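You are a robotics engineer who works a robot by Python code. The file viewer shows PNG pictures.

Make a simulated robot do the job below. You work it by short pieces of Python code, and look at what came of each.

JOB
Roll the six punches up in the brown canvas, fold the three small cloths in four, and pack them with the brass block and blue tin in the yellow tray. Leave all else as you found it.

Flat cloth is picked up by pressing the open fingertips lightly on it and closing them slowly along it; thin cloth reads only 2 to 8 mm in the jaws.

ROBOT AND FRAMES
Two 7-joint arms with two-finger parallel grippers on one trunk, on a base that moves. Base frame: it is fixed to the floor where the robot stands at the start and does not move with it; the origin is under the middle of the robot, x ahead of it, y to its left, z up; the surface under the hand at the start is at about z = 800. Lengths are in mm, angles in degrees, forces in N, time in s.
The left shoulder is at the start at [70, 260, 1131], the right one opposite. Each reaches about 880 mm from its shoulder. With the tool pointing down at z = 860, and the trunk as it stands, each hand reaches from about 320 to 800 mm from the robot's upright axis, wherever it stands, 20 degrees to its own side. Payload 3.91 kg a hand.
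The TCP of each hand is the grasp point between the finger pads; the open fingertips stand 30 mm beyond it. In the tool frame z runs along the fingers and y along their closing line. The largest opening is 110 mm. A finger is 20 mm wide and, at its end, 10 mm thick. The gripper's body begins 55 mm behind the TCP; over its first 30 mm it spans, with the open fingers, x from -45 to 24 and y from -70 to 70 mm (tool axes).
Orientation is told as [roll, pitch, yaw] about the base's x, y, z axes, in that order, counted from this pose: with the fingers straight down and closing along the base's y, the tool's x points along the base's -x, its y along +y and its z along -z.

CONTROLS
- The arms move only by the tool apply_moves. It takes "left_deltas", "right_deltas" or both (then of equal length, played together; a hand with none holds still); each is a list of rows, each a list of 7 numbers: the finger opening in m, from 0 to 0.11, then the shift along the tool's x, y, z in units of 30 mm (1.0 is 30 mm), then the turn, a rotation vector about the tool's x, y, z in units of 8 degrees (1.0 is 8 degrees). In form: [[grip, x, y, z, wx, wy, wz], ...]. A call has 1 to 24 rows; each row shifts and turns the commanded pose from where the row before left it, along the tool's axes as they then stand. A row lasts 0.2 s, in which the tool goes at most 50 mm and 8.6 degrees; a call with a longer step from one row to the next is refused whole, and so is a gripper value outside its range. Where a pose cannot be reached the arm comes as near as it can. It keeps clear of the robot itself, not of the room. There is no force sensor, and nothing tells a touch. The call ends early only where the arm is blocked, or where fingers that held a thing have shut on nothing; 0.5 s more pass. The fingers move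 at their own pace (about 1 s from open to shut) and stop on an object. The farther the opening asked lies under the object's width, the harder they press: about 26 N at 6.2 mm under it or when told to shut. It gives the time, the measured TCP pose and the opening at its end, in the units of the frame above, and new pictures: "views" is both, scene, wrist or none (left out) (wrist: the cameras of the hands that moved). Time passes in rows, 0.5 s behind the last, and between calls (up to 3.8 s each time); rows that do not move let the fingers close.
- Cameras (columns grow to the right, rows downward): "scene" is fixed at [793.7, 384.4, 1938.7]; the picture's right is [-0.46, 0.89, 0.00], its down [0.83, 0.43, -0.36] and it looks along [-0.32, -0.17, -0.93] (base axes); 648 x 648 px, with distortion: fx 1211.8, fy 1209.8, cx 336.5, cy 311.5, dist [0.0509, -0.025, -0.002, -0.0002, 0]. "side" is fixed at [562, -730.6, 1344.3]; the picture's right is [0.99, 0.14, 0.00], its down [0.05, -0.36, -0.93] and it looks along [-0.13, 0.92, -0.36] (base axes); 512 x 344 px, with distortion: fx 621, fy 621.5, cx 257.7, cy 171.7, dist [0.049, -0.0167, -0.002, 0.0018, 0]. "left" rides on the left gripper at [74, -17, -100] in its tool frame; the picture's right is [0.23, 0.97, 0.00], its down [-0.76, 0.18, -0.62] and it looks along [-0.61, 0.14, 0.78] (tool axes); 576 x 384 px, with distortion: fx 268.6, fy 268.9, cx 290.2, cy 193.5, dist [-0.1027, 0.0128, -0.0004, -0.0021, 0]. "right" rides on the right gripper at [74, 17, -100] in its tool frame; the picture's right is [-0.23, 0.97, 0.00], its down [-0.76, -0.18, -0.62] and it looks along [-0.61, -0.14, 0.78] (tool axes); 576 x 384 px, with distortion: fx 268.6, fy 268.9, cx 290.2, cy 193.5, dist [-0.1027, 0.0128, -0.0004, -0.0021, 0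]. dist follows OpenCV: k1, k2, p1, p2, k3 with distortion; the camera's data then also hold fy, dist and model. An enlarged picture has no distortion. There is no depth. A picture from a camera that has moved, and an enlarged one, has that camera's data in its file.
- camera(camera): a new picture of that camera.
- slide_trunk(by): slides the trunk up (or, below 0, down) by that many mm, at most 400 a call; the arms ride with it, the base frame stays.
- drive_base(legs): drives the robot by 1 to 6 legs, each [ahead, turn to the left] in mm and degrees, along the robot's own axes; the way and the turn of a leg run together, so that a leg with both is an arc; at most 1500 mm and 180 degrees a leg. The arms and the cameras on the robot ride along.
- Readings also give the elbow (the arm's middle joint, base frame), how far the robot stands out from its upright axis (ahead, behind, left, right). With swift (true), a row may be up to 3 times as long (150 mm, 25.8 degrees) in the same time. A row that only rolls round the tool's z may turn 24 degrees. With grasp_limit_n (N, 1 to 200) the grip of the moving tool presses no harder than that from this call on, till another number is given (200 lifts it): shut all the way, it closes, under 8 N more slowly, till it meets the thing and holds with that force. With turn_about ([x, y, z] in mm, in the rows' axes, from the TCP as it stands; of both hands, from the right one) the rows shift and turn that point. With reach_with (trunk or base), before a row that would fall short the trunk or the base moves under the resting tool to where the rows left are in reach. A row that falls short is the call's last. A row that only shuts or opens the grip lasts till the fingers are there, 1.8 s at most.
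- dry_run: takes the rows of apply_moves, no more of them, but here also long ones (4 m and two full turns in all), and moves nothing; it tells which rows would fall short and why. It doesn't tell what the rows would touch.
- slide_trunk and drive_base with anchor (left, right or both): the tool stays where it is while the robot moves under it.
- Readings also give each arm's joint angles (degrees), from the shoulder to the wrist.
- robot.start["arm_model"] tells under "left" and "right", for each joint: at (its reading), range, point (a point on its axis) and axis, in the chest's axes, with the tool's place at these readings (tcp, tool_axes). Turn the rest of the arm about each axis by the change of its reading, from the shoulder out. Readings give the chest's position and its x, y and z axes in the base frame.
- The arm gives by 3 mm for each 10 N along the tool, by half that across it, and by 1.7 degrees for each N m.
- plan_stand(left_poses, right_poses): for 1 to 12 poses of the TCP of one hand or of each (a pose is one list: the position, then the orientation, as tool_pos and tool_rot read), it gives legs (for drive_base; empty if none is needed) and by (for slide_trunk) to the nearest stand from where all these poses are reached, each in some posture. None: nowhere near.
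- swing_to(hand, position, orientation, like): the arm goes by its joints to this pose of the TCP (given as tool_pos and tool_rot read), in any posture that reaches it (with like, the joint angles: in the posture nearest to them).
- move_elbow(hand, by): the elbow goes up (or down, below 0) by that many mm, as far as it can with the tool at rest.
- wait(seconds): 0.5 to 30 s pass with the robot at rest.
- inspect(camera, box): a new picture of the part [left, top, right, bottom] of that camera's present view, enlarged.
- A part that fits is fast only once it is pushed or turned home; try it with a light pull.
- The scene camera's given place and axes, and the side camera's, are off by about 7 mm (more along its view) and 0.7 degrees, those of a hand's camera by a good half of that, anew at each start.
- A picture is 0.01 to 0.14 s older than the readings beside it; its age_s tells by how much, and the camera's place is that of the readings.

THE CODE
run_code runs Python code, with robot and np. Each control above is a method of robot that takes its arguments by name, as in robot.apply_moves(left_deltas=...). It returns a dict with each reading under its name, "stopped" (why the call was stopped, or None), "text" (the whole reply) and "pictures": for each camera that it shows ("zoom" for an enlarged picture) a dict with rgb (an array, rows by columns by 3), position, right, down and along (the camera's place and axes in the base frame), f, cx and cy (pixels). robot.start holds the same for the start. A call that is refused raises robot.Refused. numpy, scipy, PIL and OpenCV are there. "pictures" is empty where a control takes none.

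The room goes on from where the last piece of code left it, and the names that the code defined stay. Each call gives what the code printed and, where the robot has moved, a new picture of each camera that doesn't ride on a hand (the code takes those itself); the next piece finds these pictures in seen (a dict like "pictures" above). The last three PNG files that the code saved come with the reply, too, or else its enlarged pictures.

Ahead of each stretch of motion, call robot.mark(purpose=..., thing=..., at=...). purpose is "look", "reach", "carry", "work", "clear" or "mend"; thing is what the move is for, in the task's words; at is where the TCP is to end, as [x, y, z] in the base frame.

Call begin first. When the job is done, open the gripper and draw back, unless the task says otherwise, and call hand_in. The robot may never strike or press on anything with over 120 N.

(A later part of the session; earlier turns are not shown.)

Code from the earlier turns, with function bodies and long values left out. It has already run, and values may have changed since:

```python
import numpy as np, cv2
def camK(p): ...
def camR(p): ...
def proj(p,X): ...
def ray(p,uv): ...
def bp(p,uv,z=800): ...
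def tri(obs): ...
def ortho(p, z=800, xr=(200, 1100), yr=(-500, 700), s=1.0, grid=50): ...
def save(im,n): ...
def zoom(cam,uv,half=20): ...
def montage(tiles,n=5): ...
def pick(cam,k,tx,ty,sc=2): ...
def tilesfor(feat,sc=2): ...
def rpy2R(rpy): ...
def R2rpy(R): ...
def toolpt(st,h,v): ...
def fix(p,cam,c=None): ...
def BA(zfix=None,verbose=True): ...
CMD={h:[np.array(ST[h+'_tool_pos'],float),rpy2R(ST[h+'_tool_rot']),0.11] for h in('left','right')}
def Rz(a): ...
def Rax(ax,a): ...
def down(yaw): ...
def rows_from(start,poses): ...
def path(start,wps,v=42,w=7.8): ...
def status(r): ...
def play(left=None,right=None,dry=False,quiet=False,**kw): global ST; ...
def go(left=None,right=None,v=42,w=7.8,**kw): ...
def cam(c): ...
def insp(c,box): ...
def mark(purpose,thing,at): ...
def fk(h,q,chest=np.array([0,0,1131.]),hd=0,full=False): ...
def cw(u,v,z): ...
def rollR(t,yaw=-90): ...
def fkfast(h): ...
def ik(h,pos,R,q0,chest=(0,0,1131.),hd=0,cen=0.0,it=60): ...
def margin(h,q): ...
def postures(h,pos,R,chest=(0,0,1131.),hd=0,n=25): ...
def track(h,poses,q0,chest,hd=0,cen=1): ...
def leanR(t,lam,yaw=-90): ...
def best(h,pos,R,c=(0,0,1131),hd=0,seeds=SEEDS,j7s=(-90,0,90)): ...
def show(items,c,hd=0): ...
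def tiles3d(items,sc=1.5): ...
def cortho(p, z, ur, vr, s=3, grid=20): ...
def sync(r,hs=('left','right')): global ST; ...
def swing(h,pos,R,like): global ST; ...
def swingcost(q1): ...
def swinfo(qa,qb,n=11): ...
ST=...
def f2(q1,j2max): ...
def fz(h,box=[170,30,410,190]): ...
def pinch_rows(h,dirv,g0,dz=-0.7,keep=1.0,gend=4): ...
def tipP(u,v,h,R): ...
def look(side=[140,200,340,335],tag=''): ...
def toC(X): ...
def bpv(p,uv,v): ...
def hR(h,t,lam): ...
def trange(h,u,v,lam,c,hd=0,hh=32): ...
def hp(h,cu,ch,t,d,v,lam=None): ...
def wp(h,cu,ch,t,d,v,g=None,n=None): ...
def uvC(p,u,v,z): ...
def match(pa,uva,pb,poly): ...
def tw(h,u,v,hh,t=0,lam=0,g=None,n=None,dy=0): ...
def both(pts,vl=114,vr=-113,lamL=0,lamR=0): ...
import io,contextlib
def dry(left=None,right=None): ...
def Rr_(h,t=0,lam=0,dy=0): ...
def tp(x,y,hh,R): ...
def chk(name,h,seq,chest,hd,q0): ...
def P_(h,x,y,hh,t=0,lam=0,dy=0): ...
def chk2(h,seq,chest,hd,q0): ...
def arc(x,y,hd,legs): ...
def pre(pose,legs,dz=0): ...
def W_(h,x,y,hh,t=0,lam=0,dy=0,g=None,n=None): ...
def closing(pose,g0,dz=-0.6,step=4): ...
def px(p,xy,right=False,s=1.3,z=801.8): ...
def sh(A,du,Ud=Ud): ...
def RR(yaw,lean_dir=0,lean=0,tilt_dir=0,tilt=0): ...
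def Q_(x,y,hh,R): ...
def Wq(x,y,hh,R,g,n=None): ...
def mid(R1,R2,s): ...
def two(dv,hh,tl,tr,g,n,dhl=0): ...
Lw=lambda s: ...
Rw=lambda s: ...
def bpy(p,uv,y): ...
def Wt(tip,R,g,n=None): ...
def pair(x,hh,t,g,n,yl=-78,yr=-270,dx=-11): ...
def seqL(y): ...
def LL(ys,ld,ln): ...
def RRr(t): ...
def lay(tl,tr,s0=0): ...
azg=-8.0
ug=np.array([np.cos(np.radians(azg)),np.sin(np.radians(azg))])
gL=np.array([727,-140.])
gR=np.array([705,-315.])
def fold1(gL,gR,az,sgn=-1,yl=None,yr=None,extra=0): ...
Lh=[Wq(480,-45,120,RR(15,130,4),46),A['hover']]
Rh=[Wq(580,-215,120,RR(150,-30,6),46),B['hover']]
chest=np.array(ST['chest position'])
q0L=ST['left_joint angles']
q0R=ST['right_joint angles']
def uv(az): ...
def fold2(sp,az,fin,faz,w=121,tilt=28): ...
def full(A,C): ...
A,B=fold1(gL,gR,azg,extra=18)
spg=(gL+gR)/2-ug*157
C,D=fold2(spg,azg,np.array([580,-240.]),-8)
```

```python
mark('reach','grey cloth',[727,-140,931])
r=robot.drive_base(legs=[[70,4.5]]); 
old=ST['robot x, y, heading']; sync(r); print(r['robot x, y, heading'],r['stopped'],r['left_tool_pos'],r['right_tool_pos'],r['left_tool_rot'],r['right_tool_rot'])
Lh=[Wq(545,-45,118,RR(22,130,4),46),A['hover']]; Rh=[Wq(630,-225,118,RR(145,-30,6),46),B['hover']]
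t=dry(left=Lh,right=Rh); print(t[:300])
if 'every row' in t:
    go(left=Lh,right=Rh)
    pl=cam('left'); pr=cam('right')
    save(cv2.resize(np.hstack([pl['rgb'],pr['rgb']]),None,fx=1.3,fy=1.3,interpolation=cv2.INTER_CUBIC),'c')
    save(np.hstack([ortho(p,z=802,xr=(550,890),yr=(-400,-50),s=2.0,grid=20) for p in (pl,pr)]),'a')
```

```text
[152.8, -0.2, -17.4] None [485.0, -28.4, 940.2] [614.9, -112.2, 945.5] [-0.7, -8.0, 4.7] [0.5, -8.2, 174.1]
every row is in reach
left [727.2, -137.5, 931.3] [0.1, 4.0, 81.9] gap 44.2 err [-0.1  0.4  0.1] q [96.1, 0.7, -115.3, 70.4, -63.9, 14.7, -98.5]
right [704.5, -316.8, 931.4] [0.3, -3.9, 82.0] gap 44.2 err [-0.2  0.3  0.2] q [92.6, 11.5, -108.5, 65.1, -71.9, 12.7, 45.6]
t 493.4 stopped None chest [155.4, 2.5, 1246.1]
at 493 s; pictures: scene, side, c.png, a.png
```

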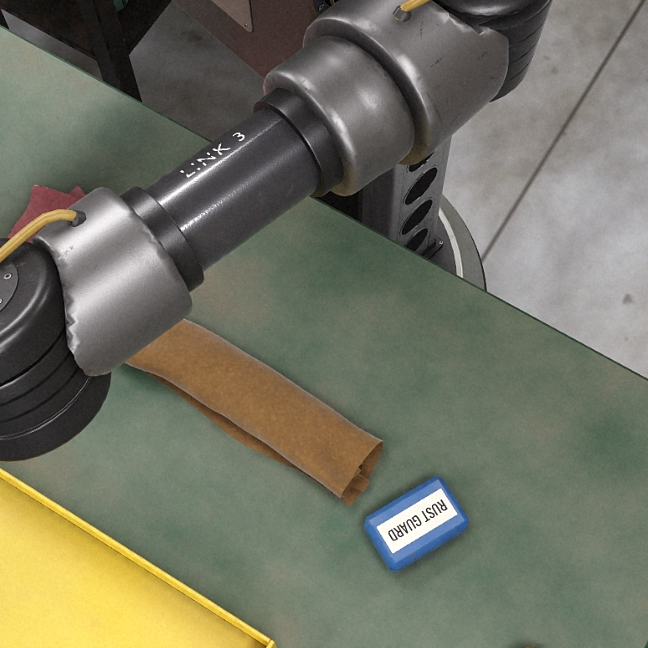

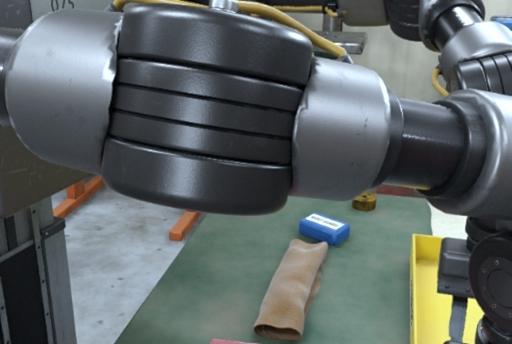

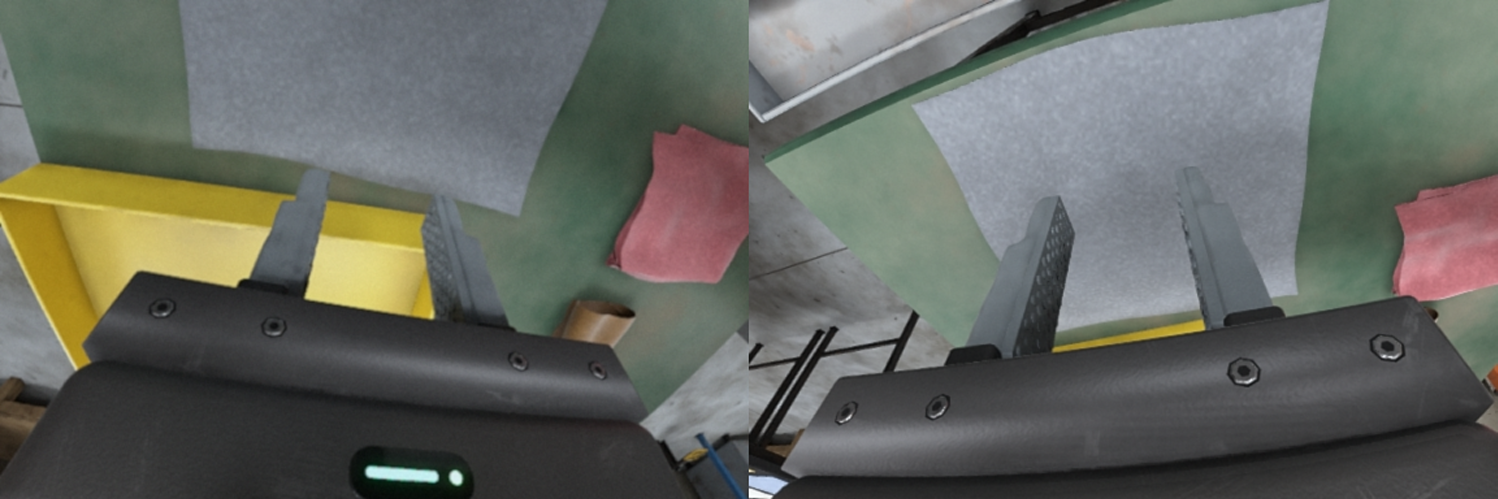

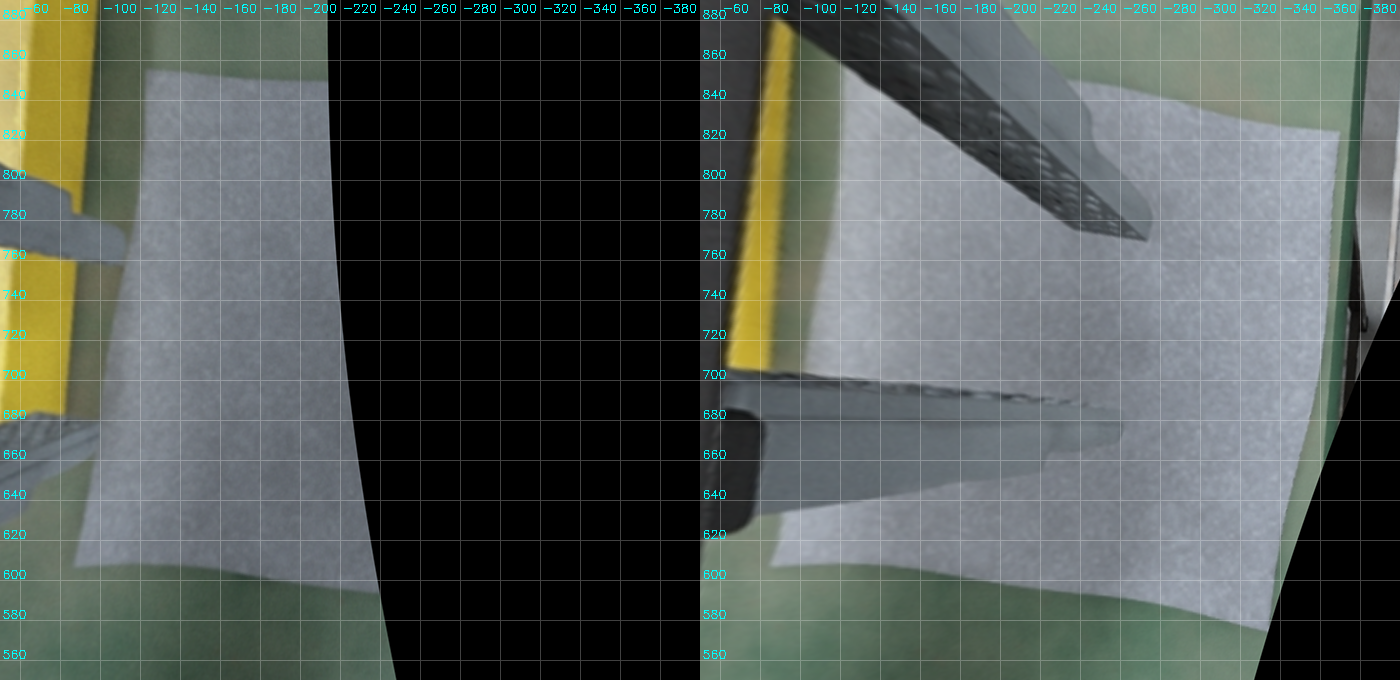

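```python
gL=np.array([729,-139.]); gR=np.array([704,-329.]); azg=-7.6
A,B=fold1(gL,gR,azg,extra=18)
rl=path(CMD['left'],A['pin'])+closing(A['pin'][-1],46); rr=path(CMD['right'],B['pin'])+closing(B['pin'][-1],46)
t=dry(left=A['pin']+A['lay']+A['rel'],right=B['pin']+B['lay']+B['rel']); print(t[:400])
if 'every row' in t:
    mark('reach','grey cloth',A['pin'][-1][0].round().tolist())
    r=play(left=rl,right=rr)
    if 2.1<r['left_finger_gap']<6 and 2.1<r['right_finger_gap']<6:
        mark('work','grey cloth',A['lay'][-1][0].round().tolist())
        go(left=A['lay'][:2],right=B['lay'][:2])
    pl=cam('left'); pr=cam('right')
    save(cv2.resize(np.hstack([pl['rgb'],pr['rgb']]),None,fx=1.3,fy=1.3,interpolation=cv2.INTER_CUBIC),'c')
```

```text
every row is in reach
left [728.5, -137.8, 831.8] [-0.1, 1.4, 82.3] gap 2.4 err [-0.6  0.4  2.1] q [85.7, -4.9, -122.0, 57.5, -59.0, 12.9, -103.0]
right [702.4, -329.1, 831.7] [0.0, -1.5, 82.6] gap 2.4 err [-1.5  0.7  2. ] q [82.9, 8.2, -113.0, 54.9, -65.1, 8.8, 39.8]
t 504.3 stopped None chest [154.4, 3.1, 1246.1]
left [741.1, -138.2, 953.6] [-0.1, 4.1, 82.3] gap 2.4 err [-0.1  0.3  0.4] q [98.2, 0.5, -115.1, 67.9, -65.2, 17.4, -100.3]
right [715.8, -332.1, 953.6] [0.1, -3.8, 82.7] gap 2.4 err [0.2 0.6 0.4] q [95.8, 10.8, -111.8, 62.0, -71.5, 17.4, 42.8]
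t 506.4 stopped None chest [155.8, 2.5, 1245.7]
at 507 s; pictures: scene, side, c.png
```

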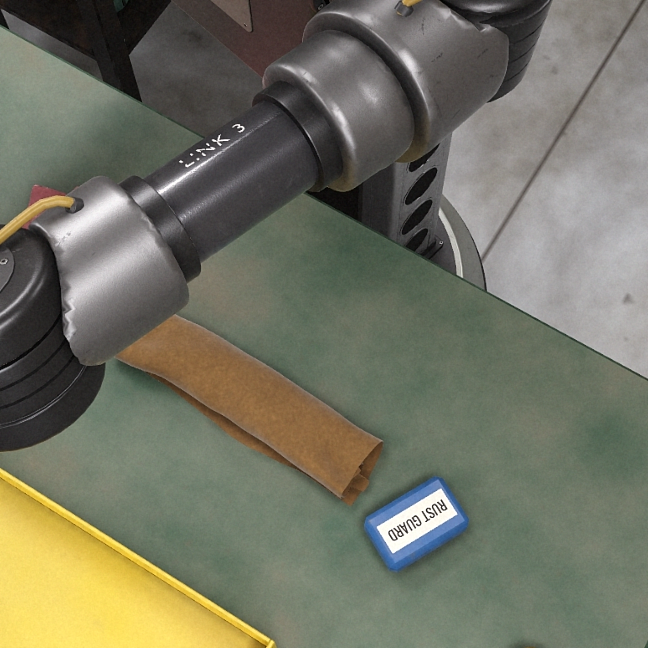

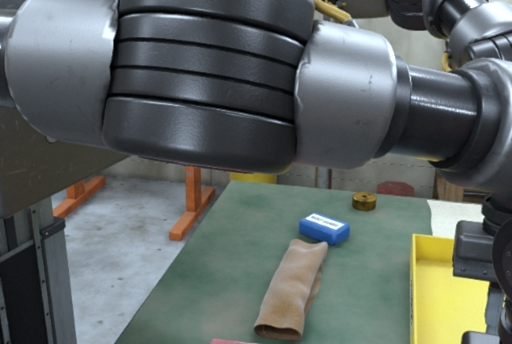

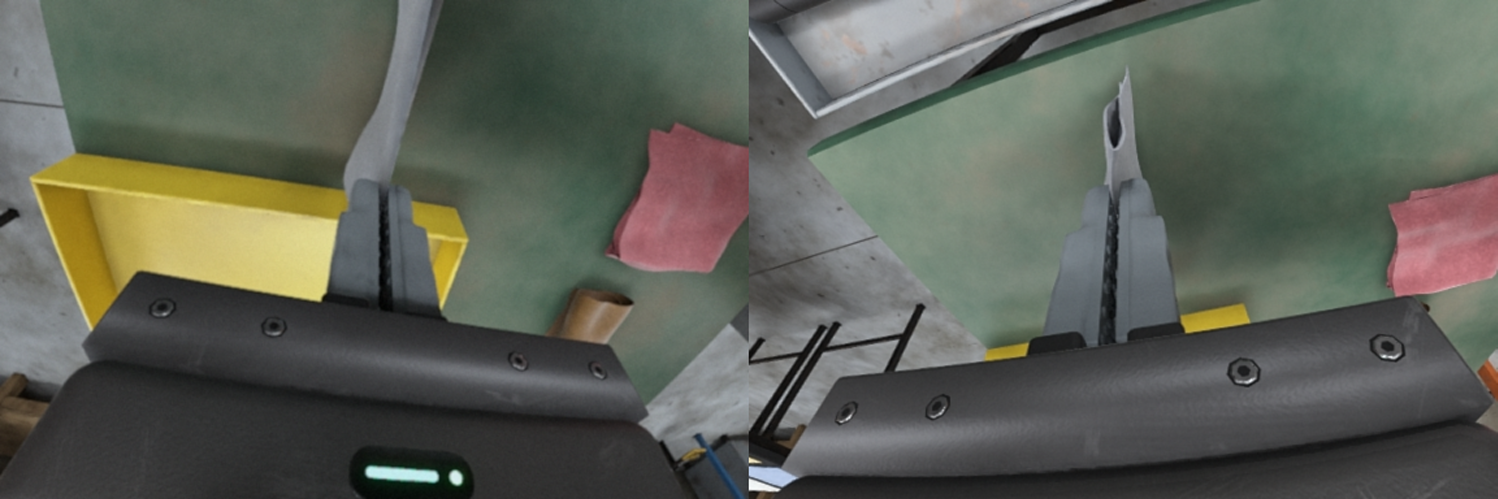

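```python
ug,vg=uv(azg)
relL=A['rel'][:2]+[Wq(*(gL-ug*166),60,RR(88,82,4),46,2),Wq(556,-128,95,RR(122,150,8),47,3)]
relR=B['rel'][:2]+[Wq(*(gR-ug*166),60,RR(88,-98,4),46,2),Wq(590,-310,95,RR(122,-40,8),47,3)]
t=dry(left=A['lay'][2:]+relL,right=B['lay'][2:]+relR); print(t[:400])
if 'every row' in t:
    mark('work','grey cloth',A['lay'][-1][0].round().tolist())
    go(left=A['lay'][2:],right=B['lay'][2:],quiet=True)
    mark('clear','grey cloth',relL[-1][0].round().tolist())
    go(left=relL,right=relR)
    pl=cam('left'); pr=cam('right')
    save(cv2.resize(np.hstack([pl['rgb'],pr['rgb']]),None,fx=1.3,fy=1.3,interpolation=cv2.INTER_CUBIC),'c')
    save(np.hstack([ortho(p,z=804,xr=(500,740),yr=(-380,-60),s=2.2,grid=20) for p in (pl,pr)]),'a')
```

```text
every row is in reach
left [552.4, -125.3, 925.8] [-3.7, 7.1, 121.8] gap 46.2 err [ 0.   0.6 -0.2] q [95.7, -2.8, -109.7, 110.2, -70.5, -9.3, -18.7]
right [592.8, -311.2, 926.2] [2.9, -7.3, 121.7] gap 45.9 err [-0.4  1.5  0.2] q [96.2, 21.4, -113.4, 94.8, -68.2, 11.9, 23.6]
t 513.4 stopped None chest [155.6, 3.1, 1247.4]
at 513 s; pictures: scene, side, c.png, a.png
```

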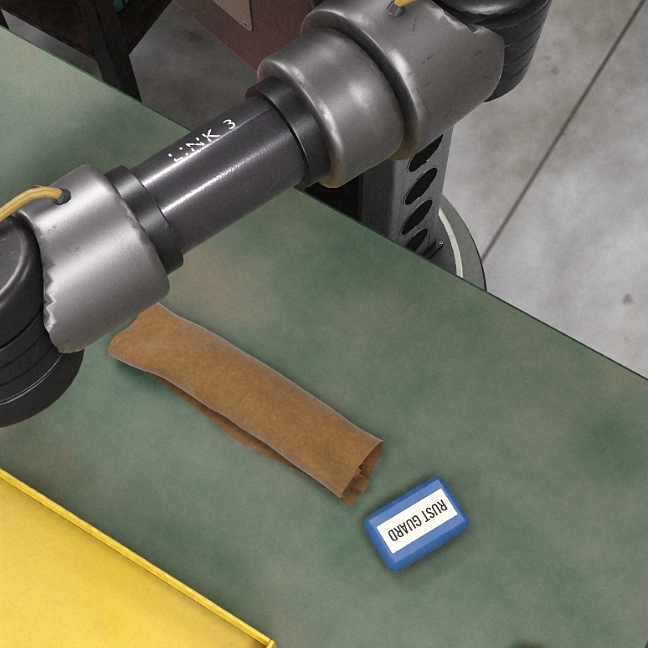

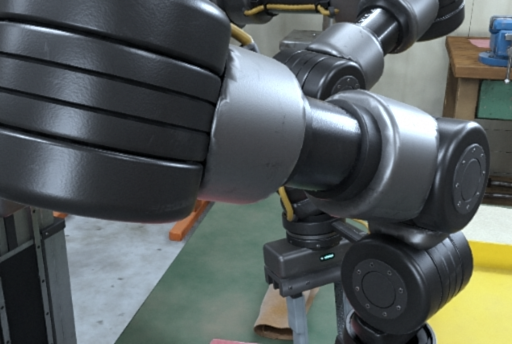

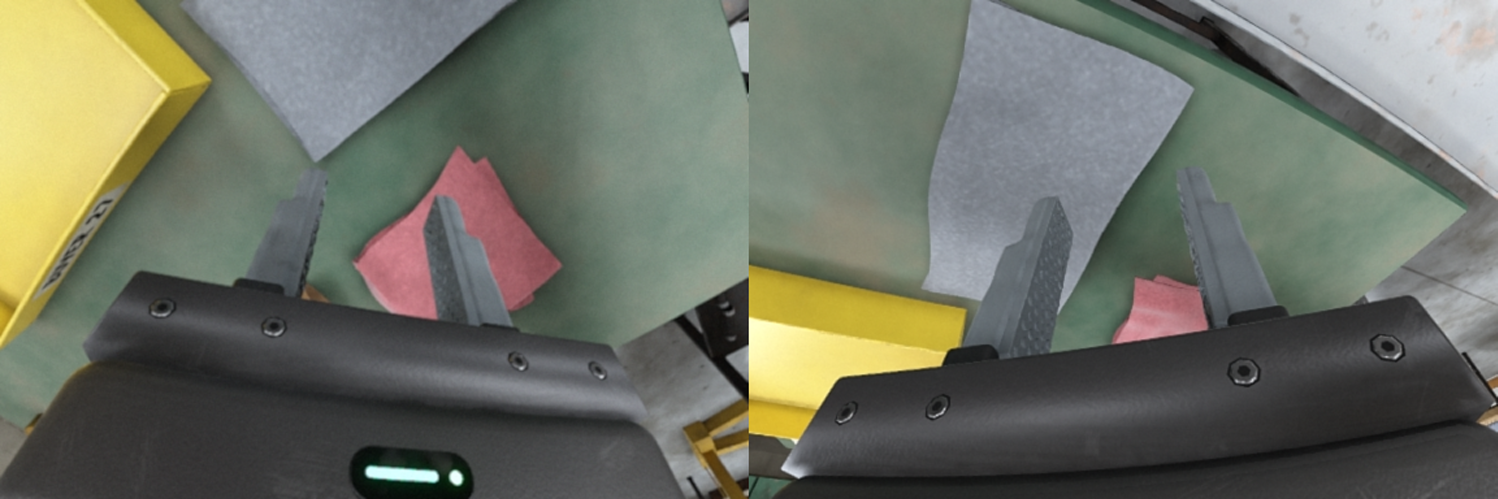

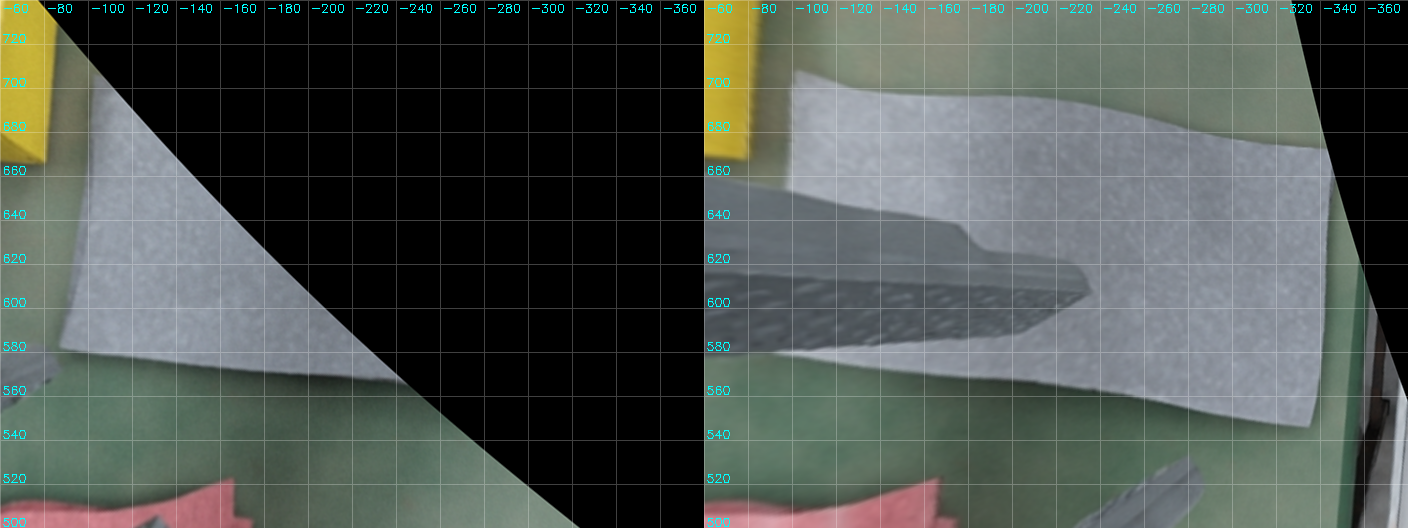

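```python
az=-7.5; u2,v2=uv(az)
sp=np.array([567,-212.]); cL=sp+u2*14; cR=sp+u2*103
RLs=RR(az+180,az+180,17); RRs=RR(az+180,az,18)
L_=[Wq(566,-150,80,RR(160,170,15),47,4),Wq(577,-200,48,RLs,47,3),Wq(*cL,28,RLs,47,2)]
R_=[Wq(660,-295,80,RR(158,-15,16),47,4),Wq(672,-240,48,RRs,47,3),Wq(*cR,28,RRs,47,2)]
t=dry(left=L_+[Wq(*cL,3,RLs,47,2)],right=R_+[Wq(*cR,3,RRs,47,2)]); print(t[:600])
if 'every row' in t:
    mark('reach','grey cloth',Wq(*cL,3,RLs,47)[0].round().tolist())
    go(left=L_,right=R_)
    pl=cam('left'); pr=cam('right')
    save(cv2.resize(np.hstack([pl['rgb'],pr['rgb']]),None,fx=1.3,fy=1.3,interpolation=cv2.INTER_CUBIC),'c')
    save(np.hstack([ortho(p,z=804,xr=(500,740),yr=(-380,-60),s=2.2,grid=20) for p in (pl,pr)]),'a')
```

```text
left hand would fall short: row 12 (row 12: the arm would meet the other arm; short by 7.0 mm and 0.0 degrees; another posture of the arm reaches the last pose; with reach_with the robot looks for a place from which the rows are in reach)
at 513 s; pictures: scene, side
```

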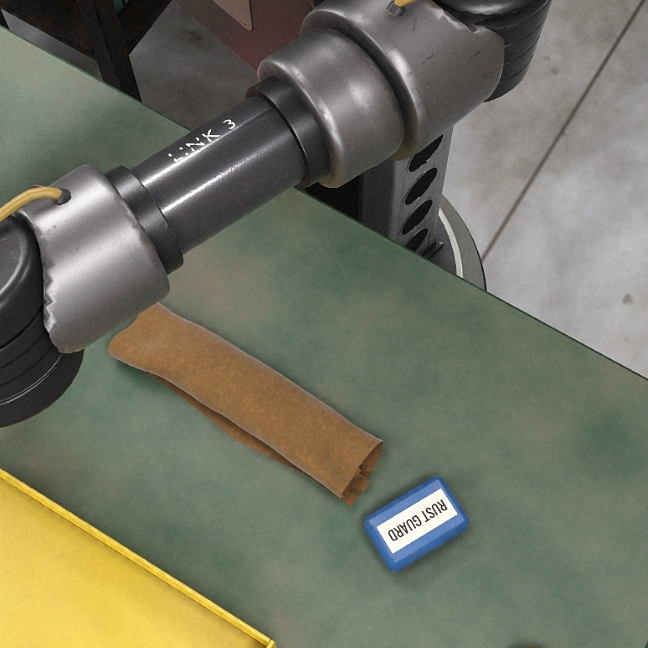

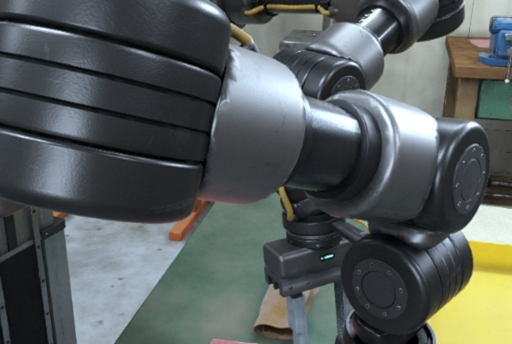

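```python
for ll,lr,w in((19,18,105),(20,19,106),(21,20,107)):
    cR=sp+u2*w; RLs=RR(az+180,az+180,ll); RRs=RR(az+180,az,lr)
    L_=[Wq(566,-150,80,RR(160,170,17),47,4),Wq(577,-200,48,RLs,47,3),Wq(*cL,28,RLs,47,2)]
    R_=[Wq(660,-295,80,RR(158,-15,16),47,4),Wq(674,-240,48,RRs,47,3),Wq(*cR,28,RRs,47,2)]
    t=dry(left=L_+[Wq(*cL,3,RLs,47,4)],right=R_+[Wq(*cR,3,RRs,47,4)]); print(ll,t[:300])
    if 'every row' in t: break
if 'every row' in t:
    mark('reach','grey cloth',Wq(*cL,3,RLs,47)[0].round().tolist())
    go(left=L_,right=R_)
    pl=cam('left'); pr=cam('right')
    save(cv2.resize(np.hstack([pl['rgb'],pr['rgb']]),None,fx=1.3,fy=1.3,interpolation=cv2.INTER_CUBIC),'c')
    save(np.hstack([ortho(p,z=804,xr=(500,740),yr=(-380,-60),s=2.2,grid=20) for p in (pl,pr)]),'a')
```

```text
19 every row is in reach
left [570.2, -211.5, 857.4] [-0.1, 19.0, 172.6] gap 46.2 err [-1.   1.1 -0.3] q [88.7, -20.3, -119.2, 84.2, -69.7, -15.5, 26.3]
right [680.0, -226.3, 857.8] [0.3, -17.9, 172.4] gap 45.9 err [-0.3  0.6 -0. ] q [88.1, -14.5, -141.7, 42.1, -62.4, 48.6, -38.4]
t 516.0 stopped None chest [155.0, 2.9, 1247.4]
at 516 s; pictures: scene, side, c.png, a.png
```

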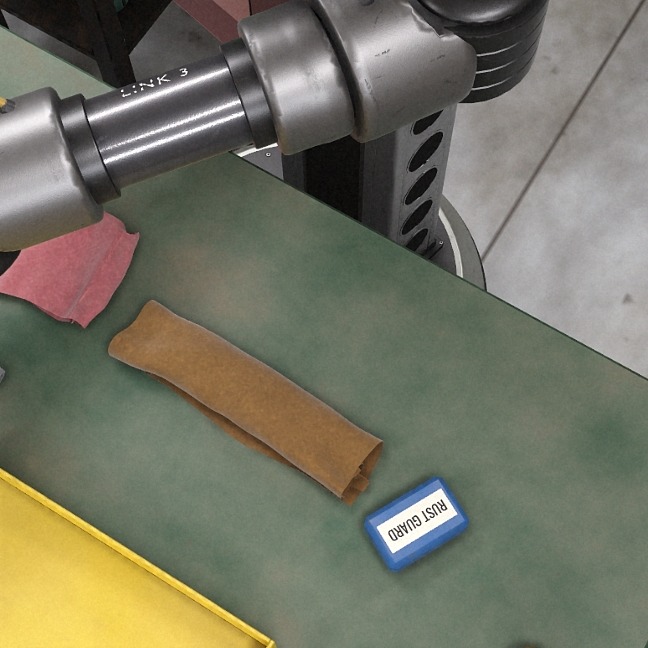

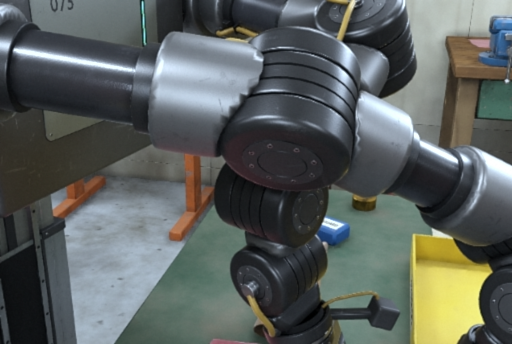

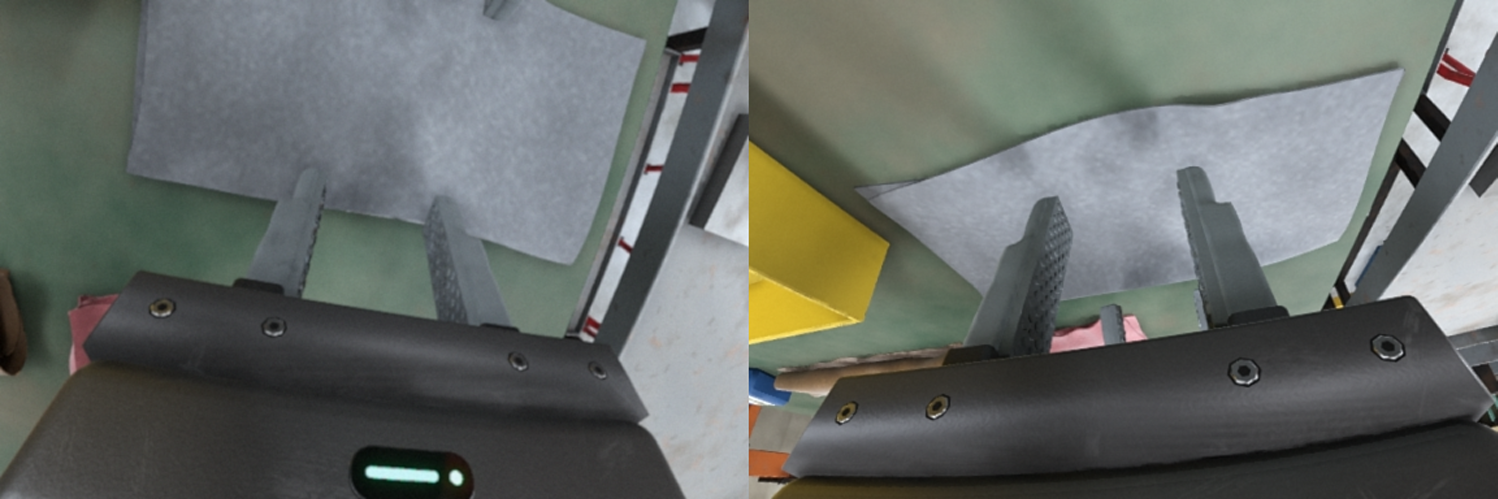

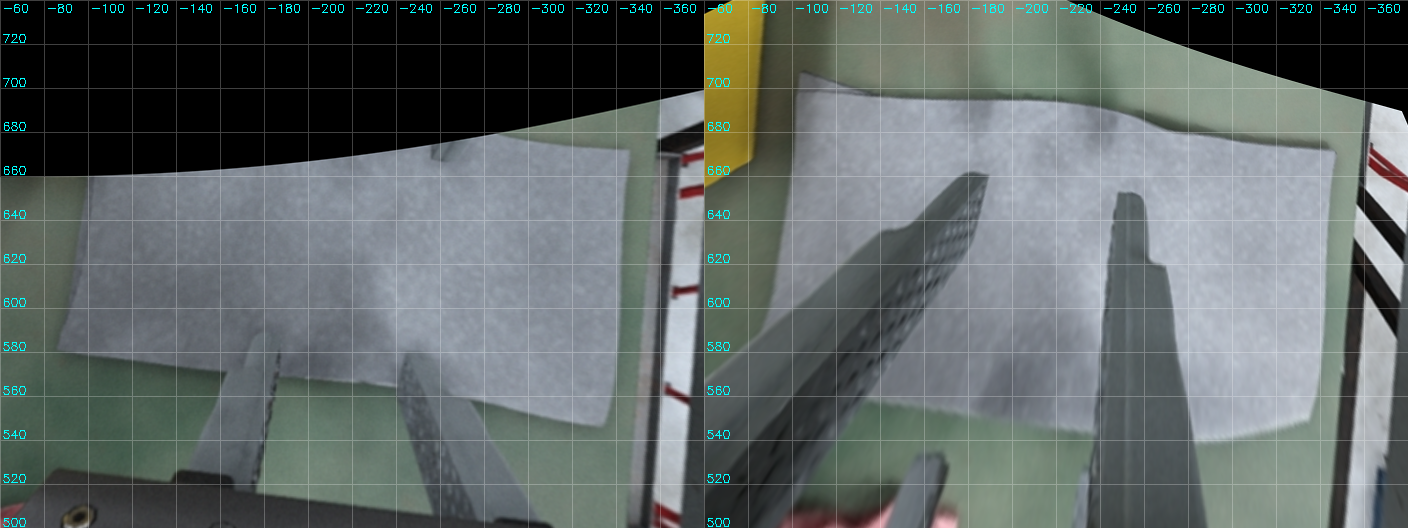

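```python
cL=np.array([581.5,-213.5]); cR=np.array([670.5,-225.5])
pinL=Wq(*cL,3.8,RLs,47,4); pinR=Wq(*cR,4.4,RRs,47,4)
rl=path(CMD['left'],[pinL])+closing(pinL,47); rr=path(CMD['right'],[pinR]); 
cr=closing(pinR,47); rr+= [cr[0]]+cr[:-1]
with contextlib.redirect_stdout(io.StringIO()): t=play(left=rl,right=rr,dry=True)['text']
print(t[:300])
if 'every row' in t:
    mark('work','grey cloth',pinL[0].round().tolist())
    play(left=rl,right=rr)
    pl=cam('left'); pr=cam('right')
    save(cv2.resize(np.hstack([pl['rgb'],pr['rgb']]),None,fx=1.3,fy=1.3,interpolation=cv2.INTER_CUBIC),'c')
    z=insp('right',[200,70,380,220]); save(cv2.resize(z['rgb'],None,fx=1.6,fy=1.6,interpolation=cv2.INTER_CUBIC),'b')
```

```text
every row is in reach
left [572.0, -211.8, 833.4] [-0.3, 19.1, 172.6] gap 3.4 err [0.2 0.4 0.5] q [83.6, -19.7, -118.4, 80.1, -70.5, -19.2, 22.3]
right [679.0, -226.1, 834.0] [0.1, -18.2, 172.3] gap 3.1 err [-0.7  0.6  0.4] q [84.4, -16.2, -146.0, 37.2, -59.7, 51.3, -38.3]
t 527.2 stopped None chest [154.5, 3.2, 1248.4]
at 527 s; pictures: scene, side, c.png, b.png
```

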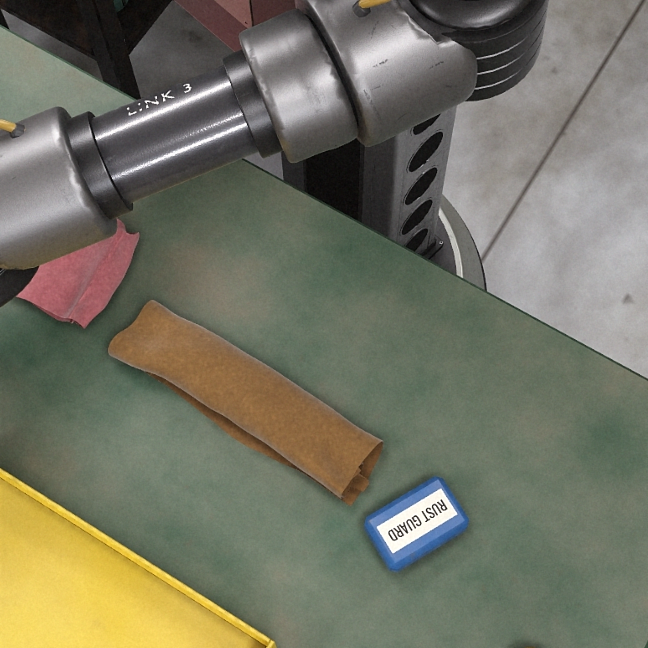

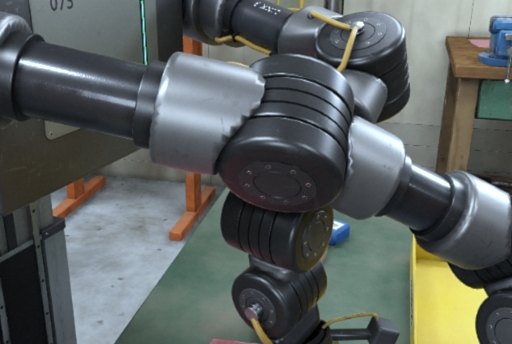

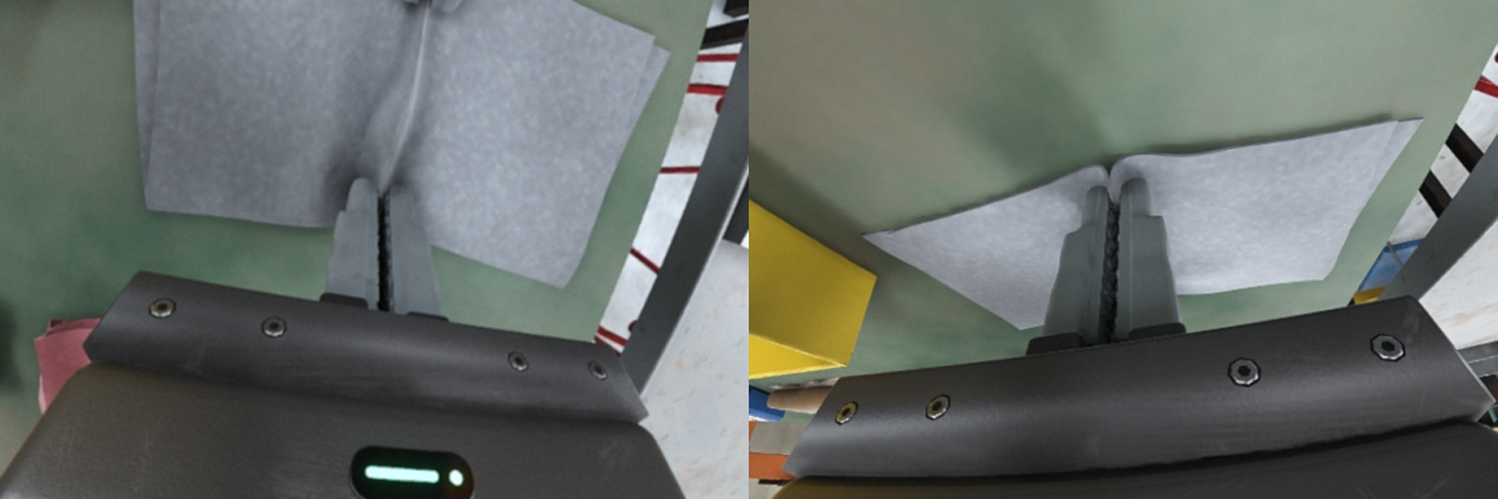

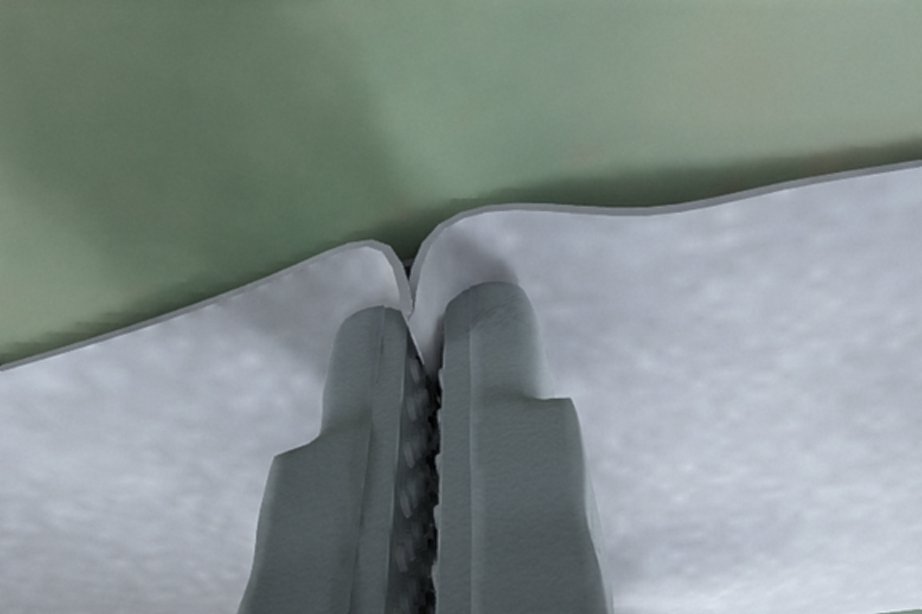

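```python
L_=[Wq(*cL,26,RLs,0,4)]; R_=[Wq(*cR,26,RRs,0,4)]
t=dry(left=L_,right=R_); print(t[:300])
if 'every row' in t:
    go(left=L_,right=R_)
    pl=cam('left'); pr=cam('right')
    save(cv2.resize(np.hstack([pl['rgb'],pr['rgb']]),None,fx=1.3,fy=1.3,interpolation=cv2.INTER_CUBIC),'c')
    z=insp('right',[190,50,390,210]); save(cv2.resize(z['rgb'],None,fx=1.6,fy=1.6,interpolation=cv2.INTER_CUBIC),'b')
```

```text
every row is in reach
left [572.4, -212.0, 856.0] [-0.2, 19.0, 172.5] gap 3.4 err [0.6 0.2 0.3] q [86.1, -19.1, -116.1, 82.7, -72.7, -18.0, 23.9]
right [679.6, -226.5, 855.7] [0.1, -18.1, 172.3] gap 2.7 err [-0.1  0.2 -0.1] q [87.6, -14.7, -142.5, 41.4, -61.9, 49.4, -38.4]
t 528.4 stopped None chest [155.0, 2.8, 1248.3]
at 528 s; pictures: scene, side, c.png, b.png
```

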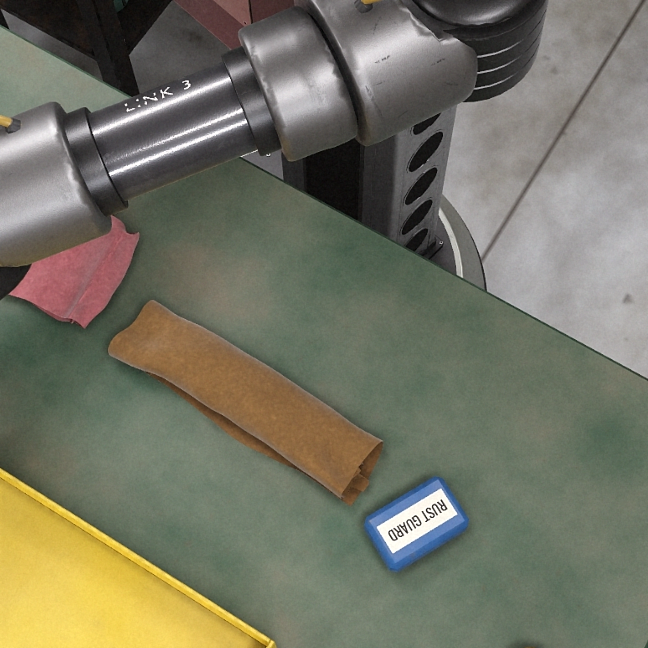

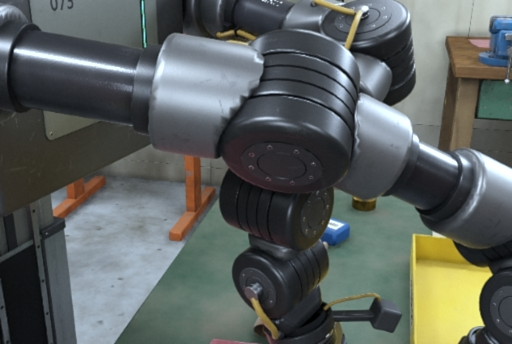

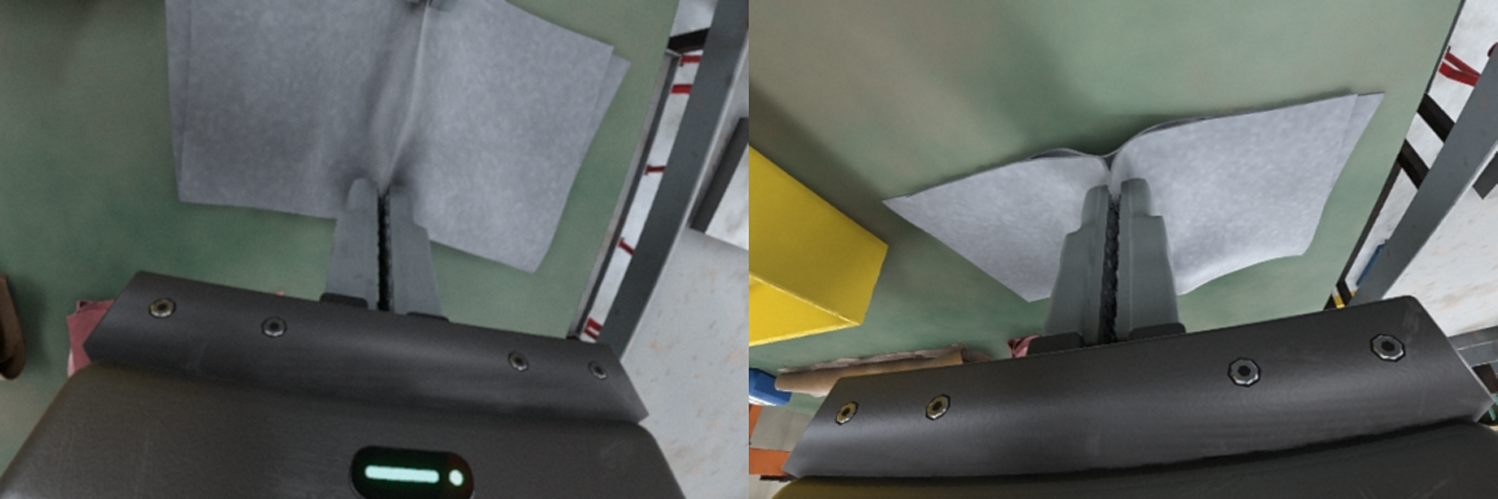

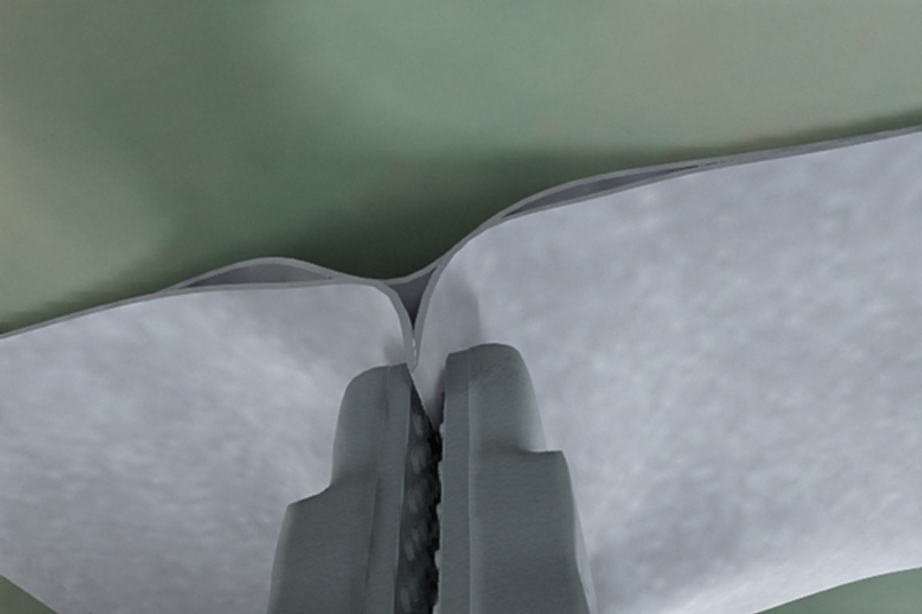

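```python
cR=np.array([671,-224.])
pinR=Wq(*cR,8.5,RRs,44,3)
rr=path(CMD['right'],[Wq(*cR,24,RRs,44,3),pinR])+closing(pinR,44,dz=0,step=6)
with contextlib.redirect_stdout(io.StringIO()): t=play(right=rr,dry=True)['text']
print(t[:300])
if 'every row' in t:
    mark('mend','grey cloth',pinR[0].round().tolist())
    play(right=rr)
    pl=cam('left'); pr=cam('right')
    save(cv2.resize(np.hstack([pl['rgb'],pr['rgb']]),None,fx=1.3,fy=1.3,interpolation=cv2.INTER_CUBIC),'c')
    z=insp('right',[190,50,390,210]); save(cv2.resize(z['rgb'],None,fx=1.6,fy=1.6,interpolation=cv2.INTER_CUBIC),'b')
```

```text
right hand would fall short: row 5, 6 (row 5: the arm would meet the other arm; short by 6.0 mm and 0.0 degrees; the last pose is in reach with the trunk moved by -50.0 mm; with reach_with the robot looks for a place from which the rows are in reach)
at 528 s; pictures: scene, side
```

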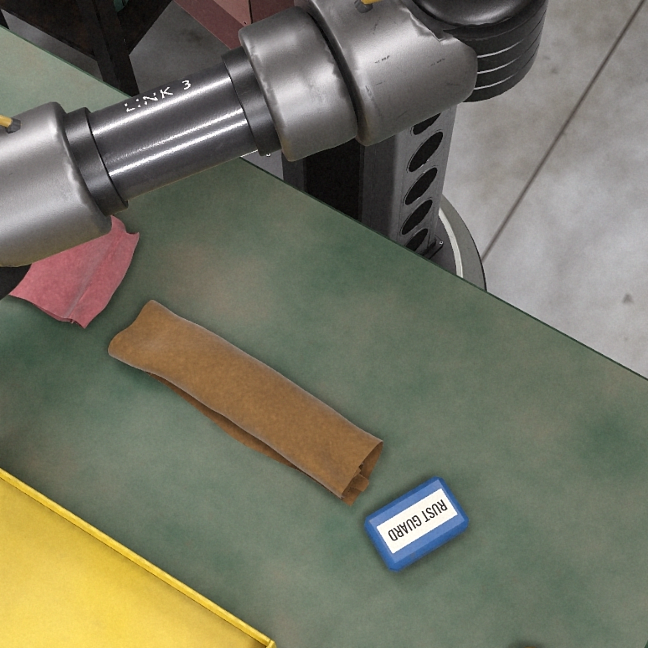

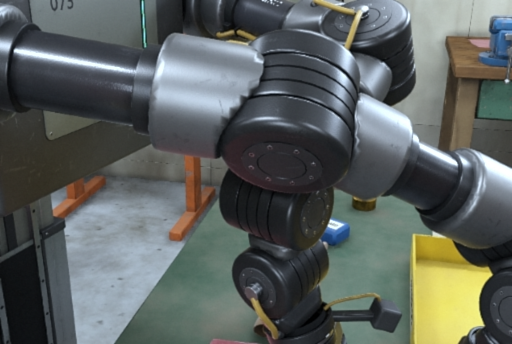

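```python
for ll,hl in((21,24),(22,22),(24,22),(22,18)):
    RL2=RR(az+180,az+180,ll)
    rl=path(CMD['left'],[Wq(*cL,hl,RL2,0,4)])
    with contextlib.redirect_stdout(io.StringIO()): t=play(left=rl,right=rr,dry=True)['text']
    print(ll,hl,t[:200])
    if 'every row' in t: break
if 'every row' in t:
    RLs=RL2
    mark('mend','grey cloth',pinR[0].round().tolist())
    play(left=rl,right=rr)
    pl=cam('left'); pr=cam('right')
    save(cv2.resize(np.hstack([pl['rgb'],pr['rgb']]),None,fx=1.3,fy=1.3,interpolation=cv2.INTER_CUBIC),'c')
    z=insp('right',[190,50,390,210]); save(cv2.resize(z['rgb'],None,fx=1.6,fy=1.6,interpolation=cv2.INTER_CUBIC),'b')
```

```text
21 24 right hand would fall short: row 6 (row 6: the arm would meet the other arm; short by 7.0 mm and 0.0 degrees; the last pose is in reach with the trunk moved by -50.0 mm; with reach_with the robot look
22 22 every row is in reach
left [571.2, -211.4, 851.3] [-0.1, 22.0, 172.6] gap 3.4 err [0.8 0.6 0.2] q [85.6, -20.3, -117.5, 83.4, -73.4, -21.1, 26.4]
right [679.6, -225.2, 837.9] [0.2, -17.9, 172.3] gap 4.8 err [-0.6  0.  -0.4] q [85.2, -15.7, -144.6, 38.7, -60.3, 50.0, -38.0]
t 537.8 stopped None chest [155.1, 2.8, 1248.3]
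at 538 s; pictures: scene, side, c.png, b.png
```

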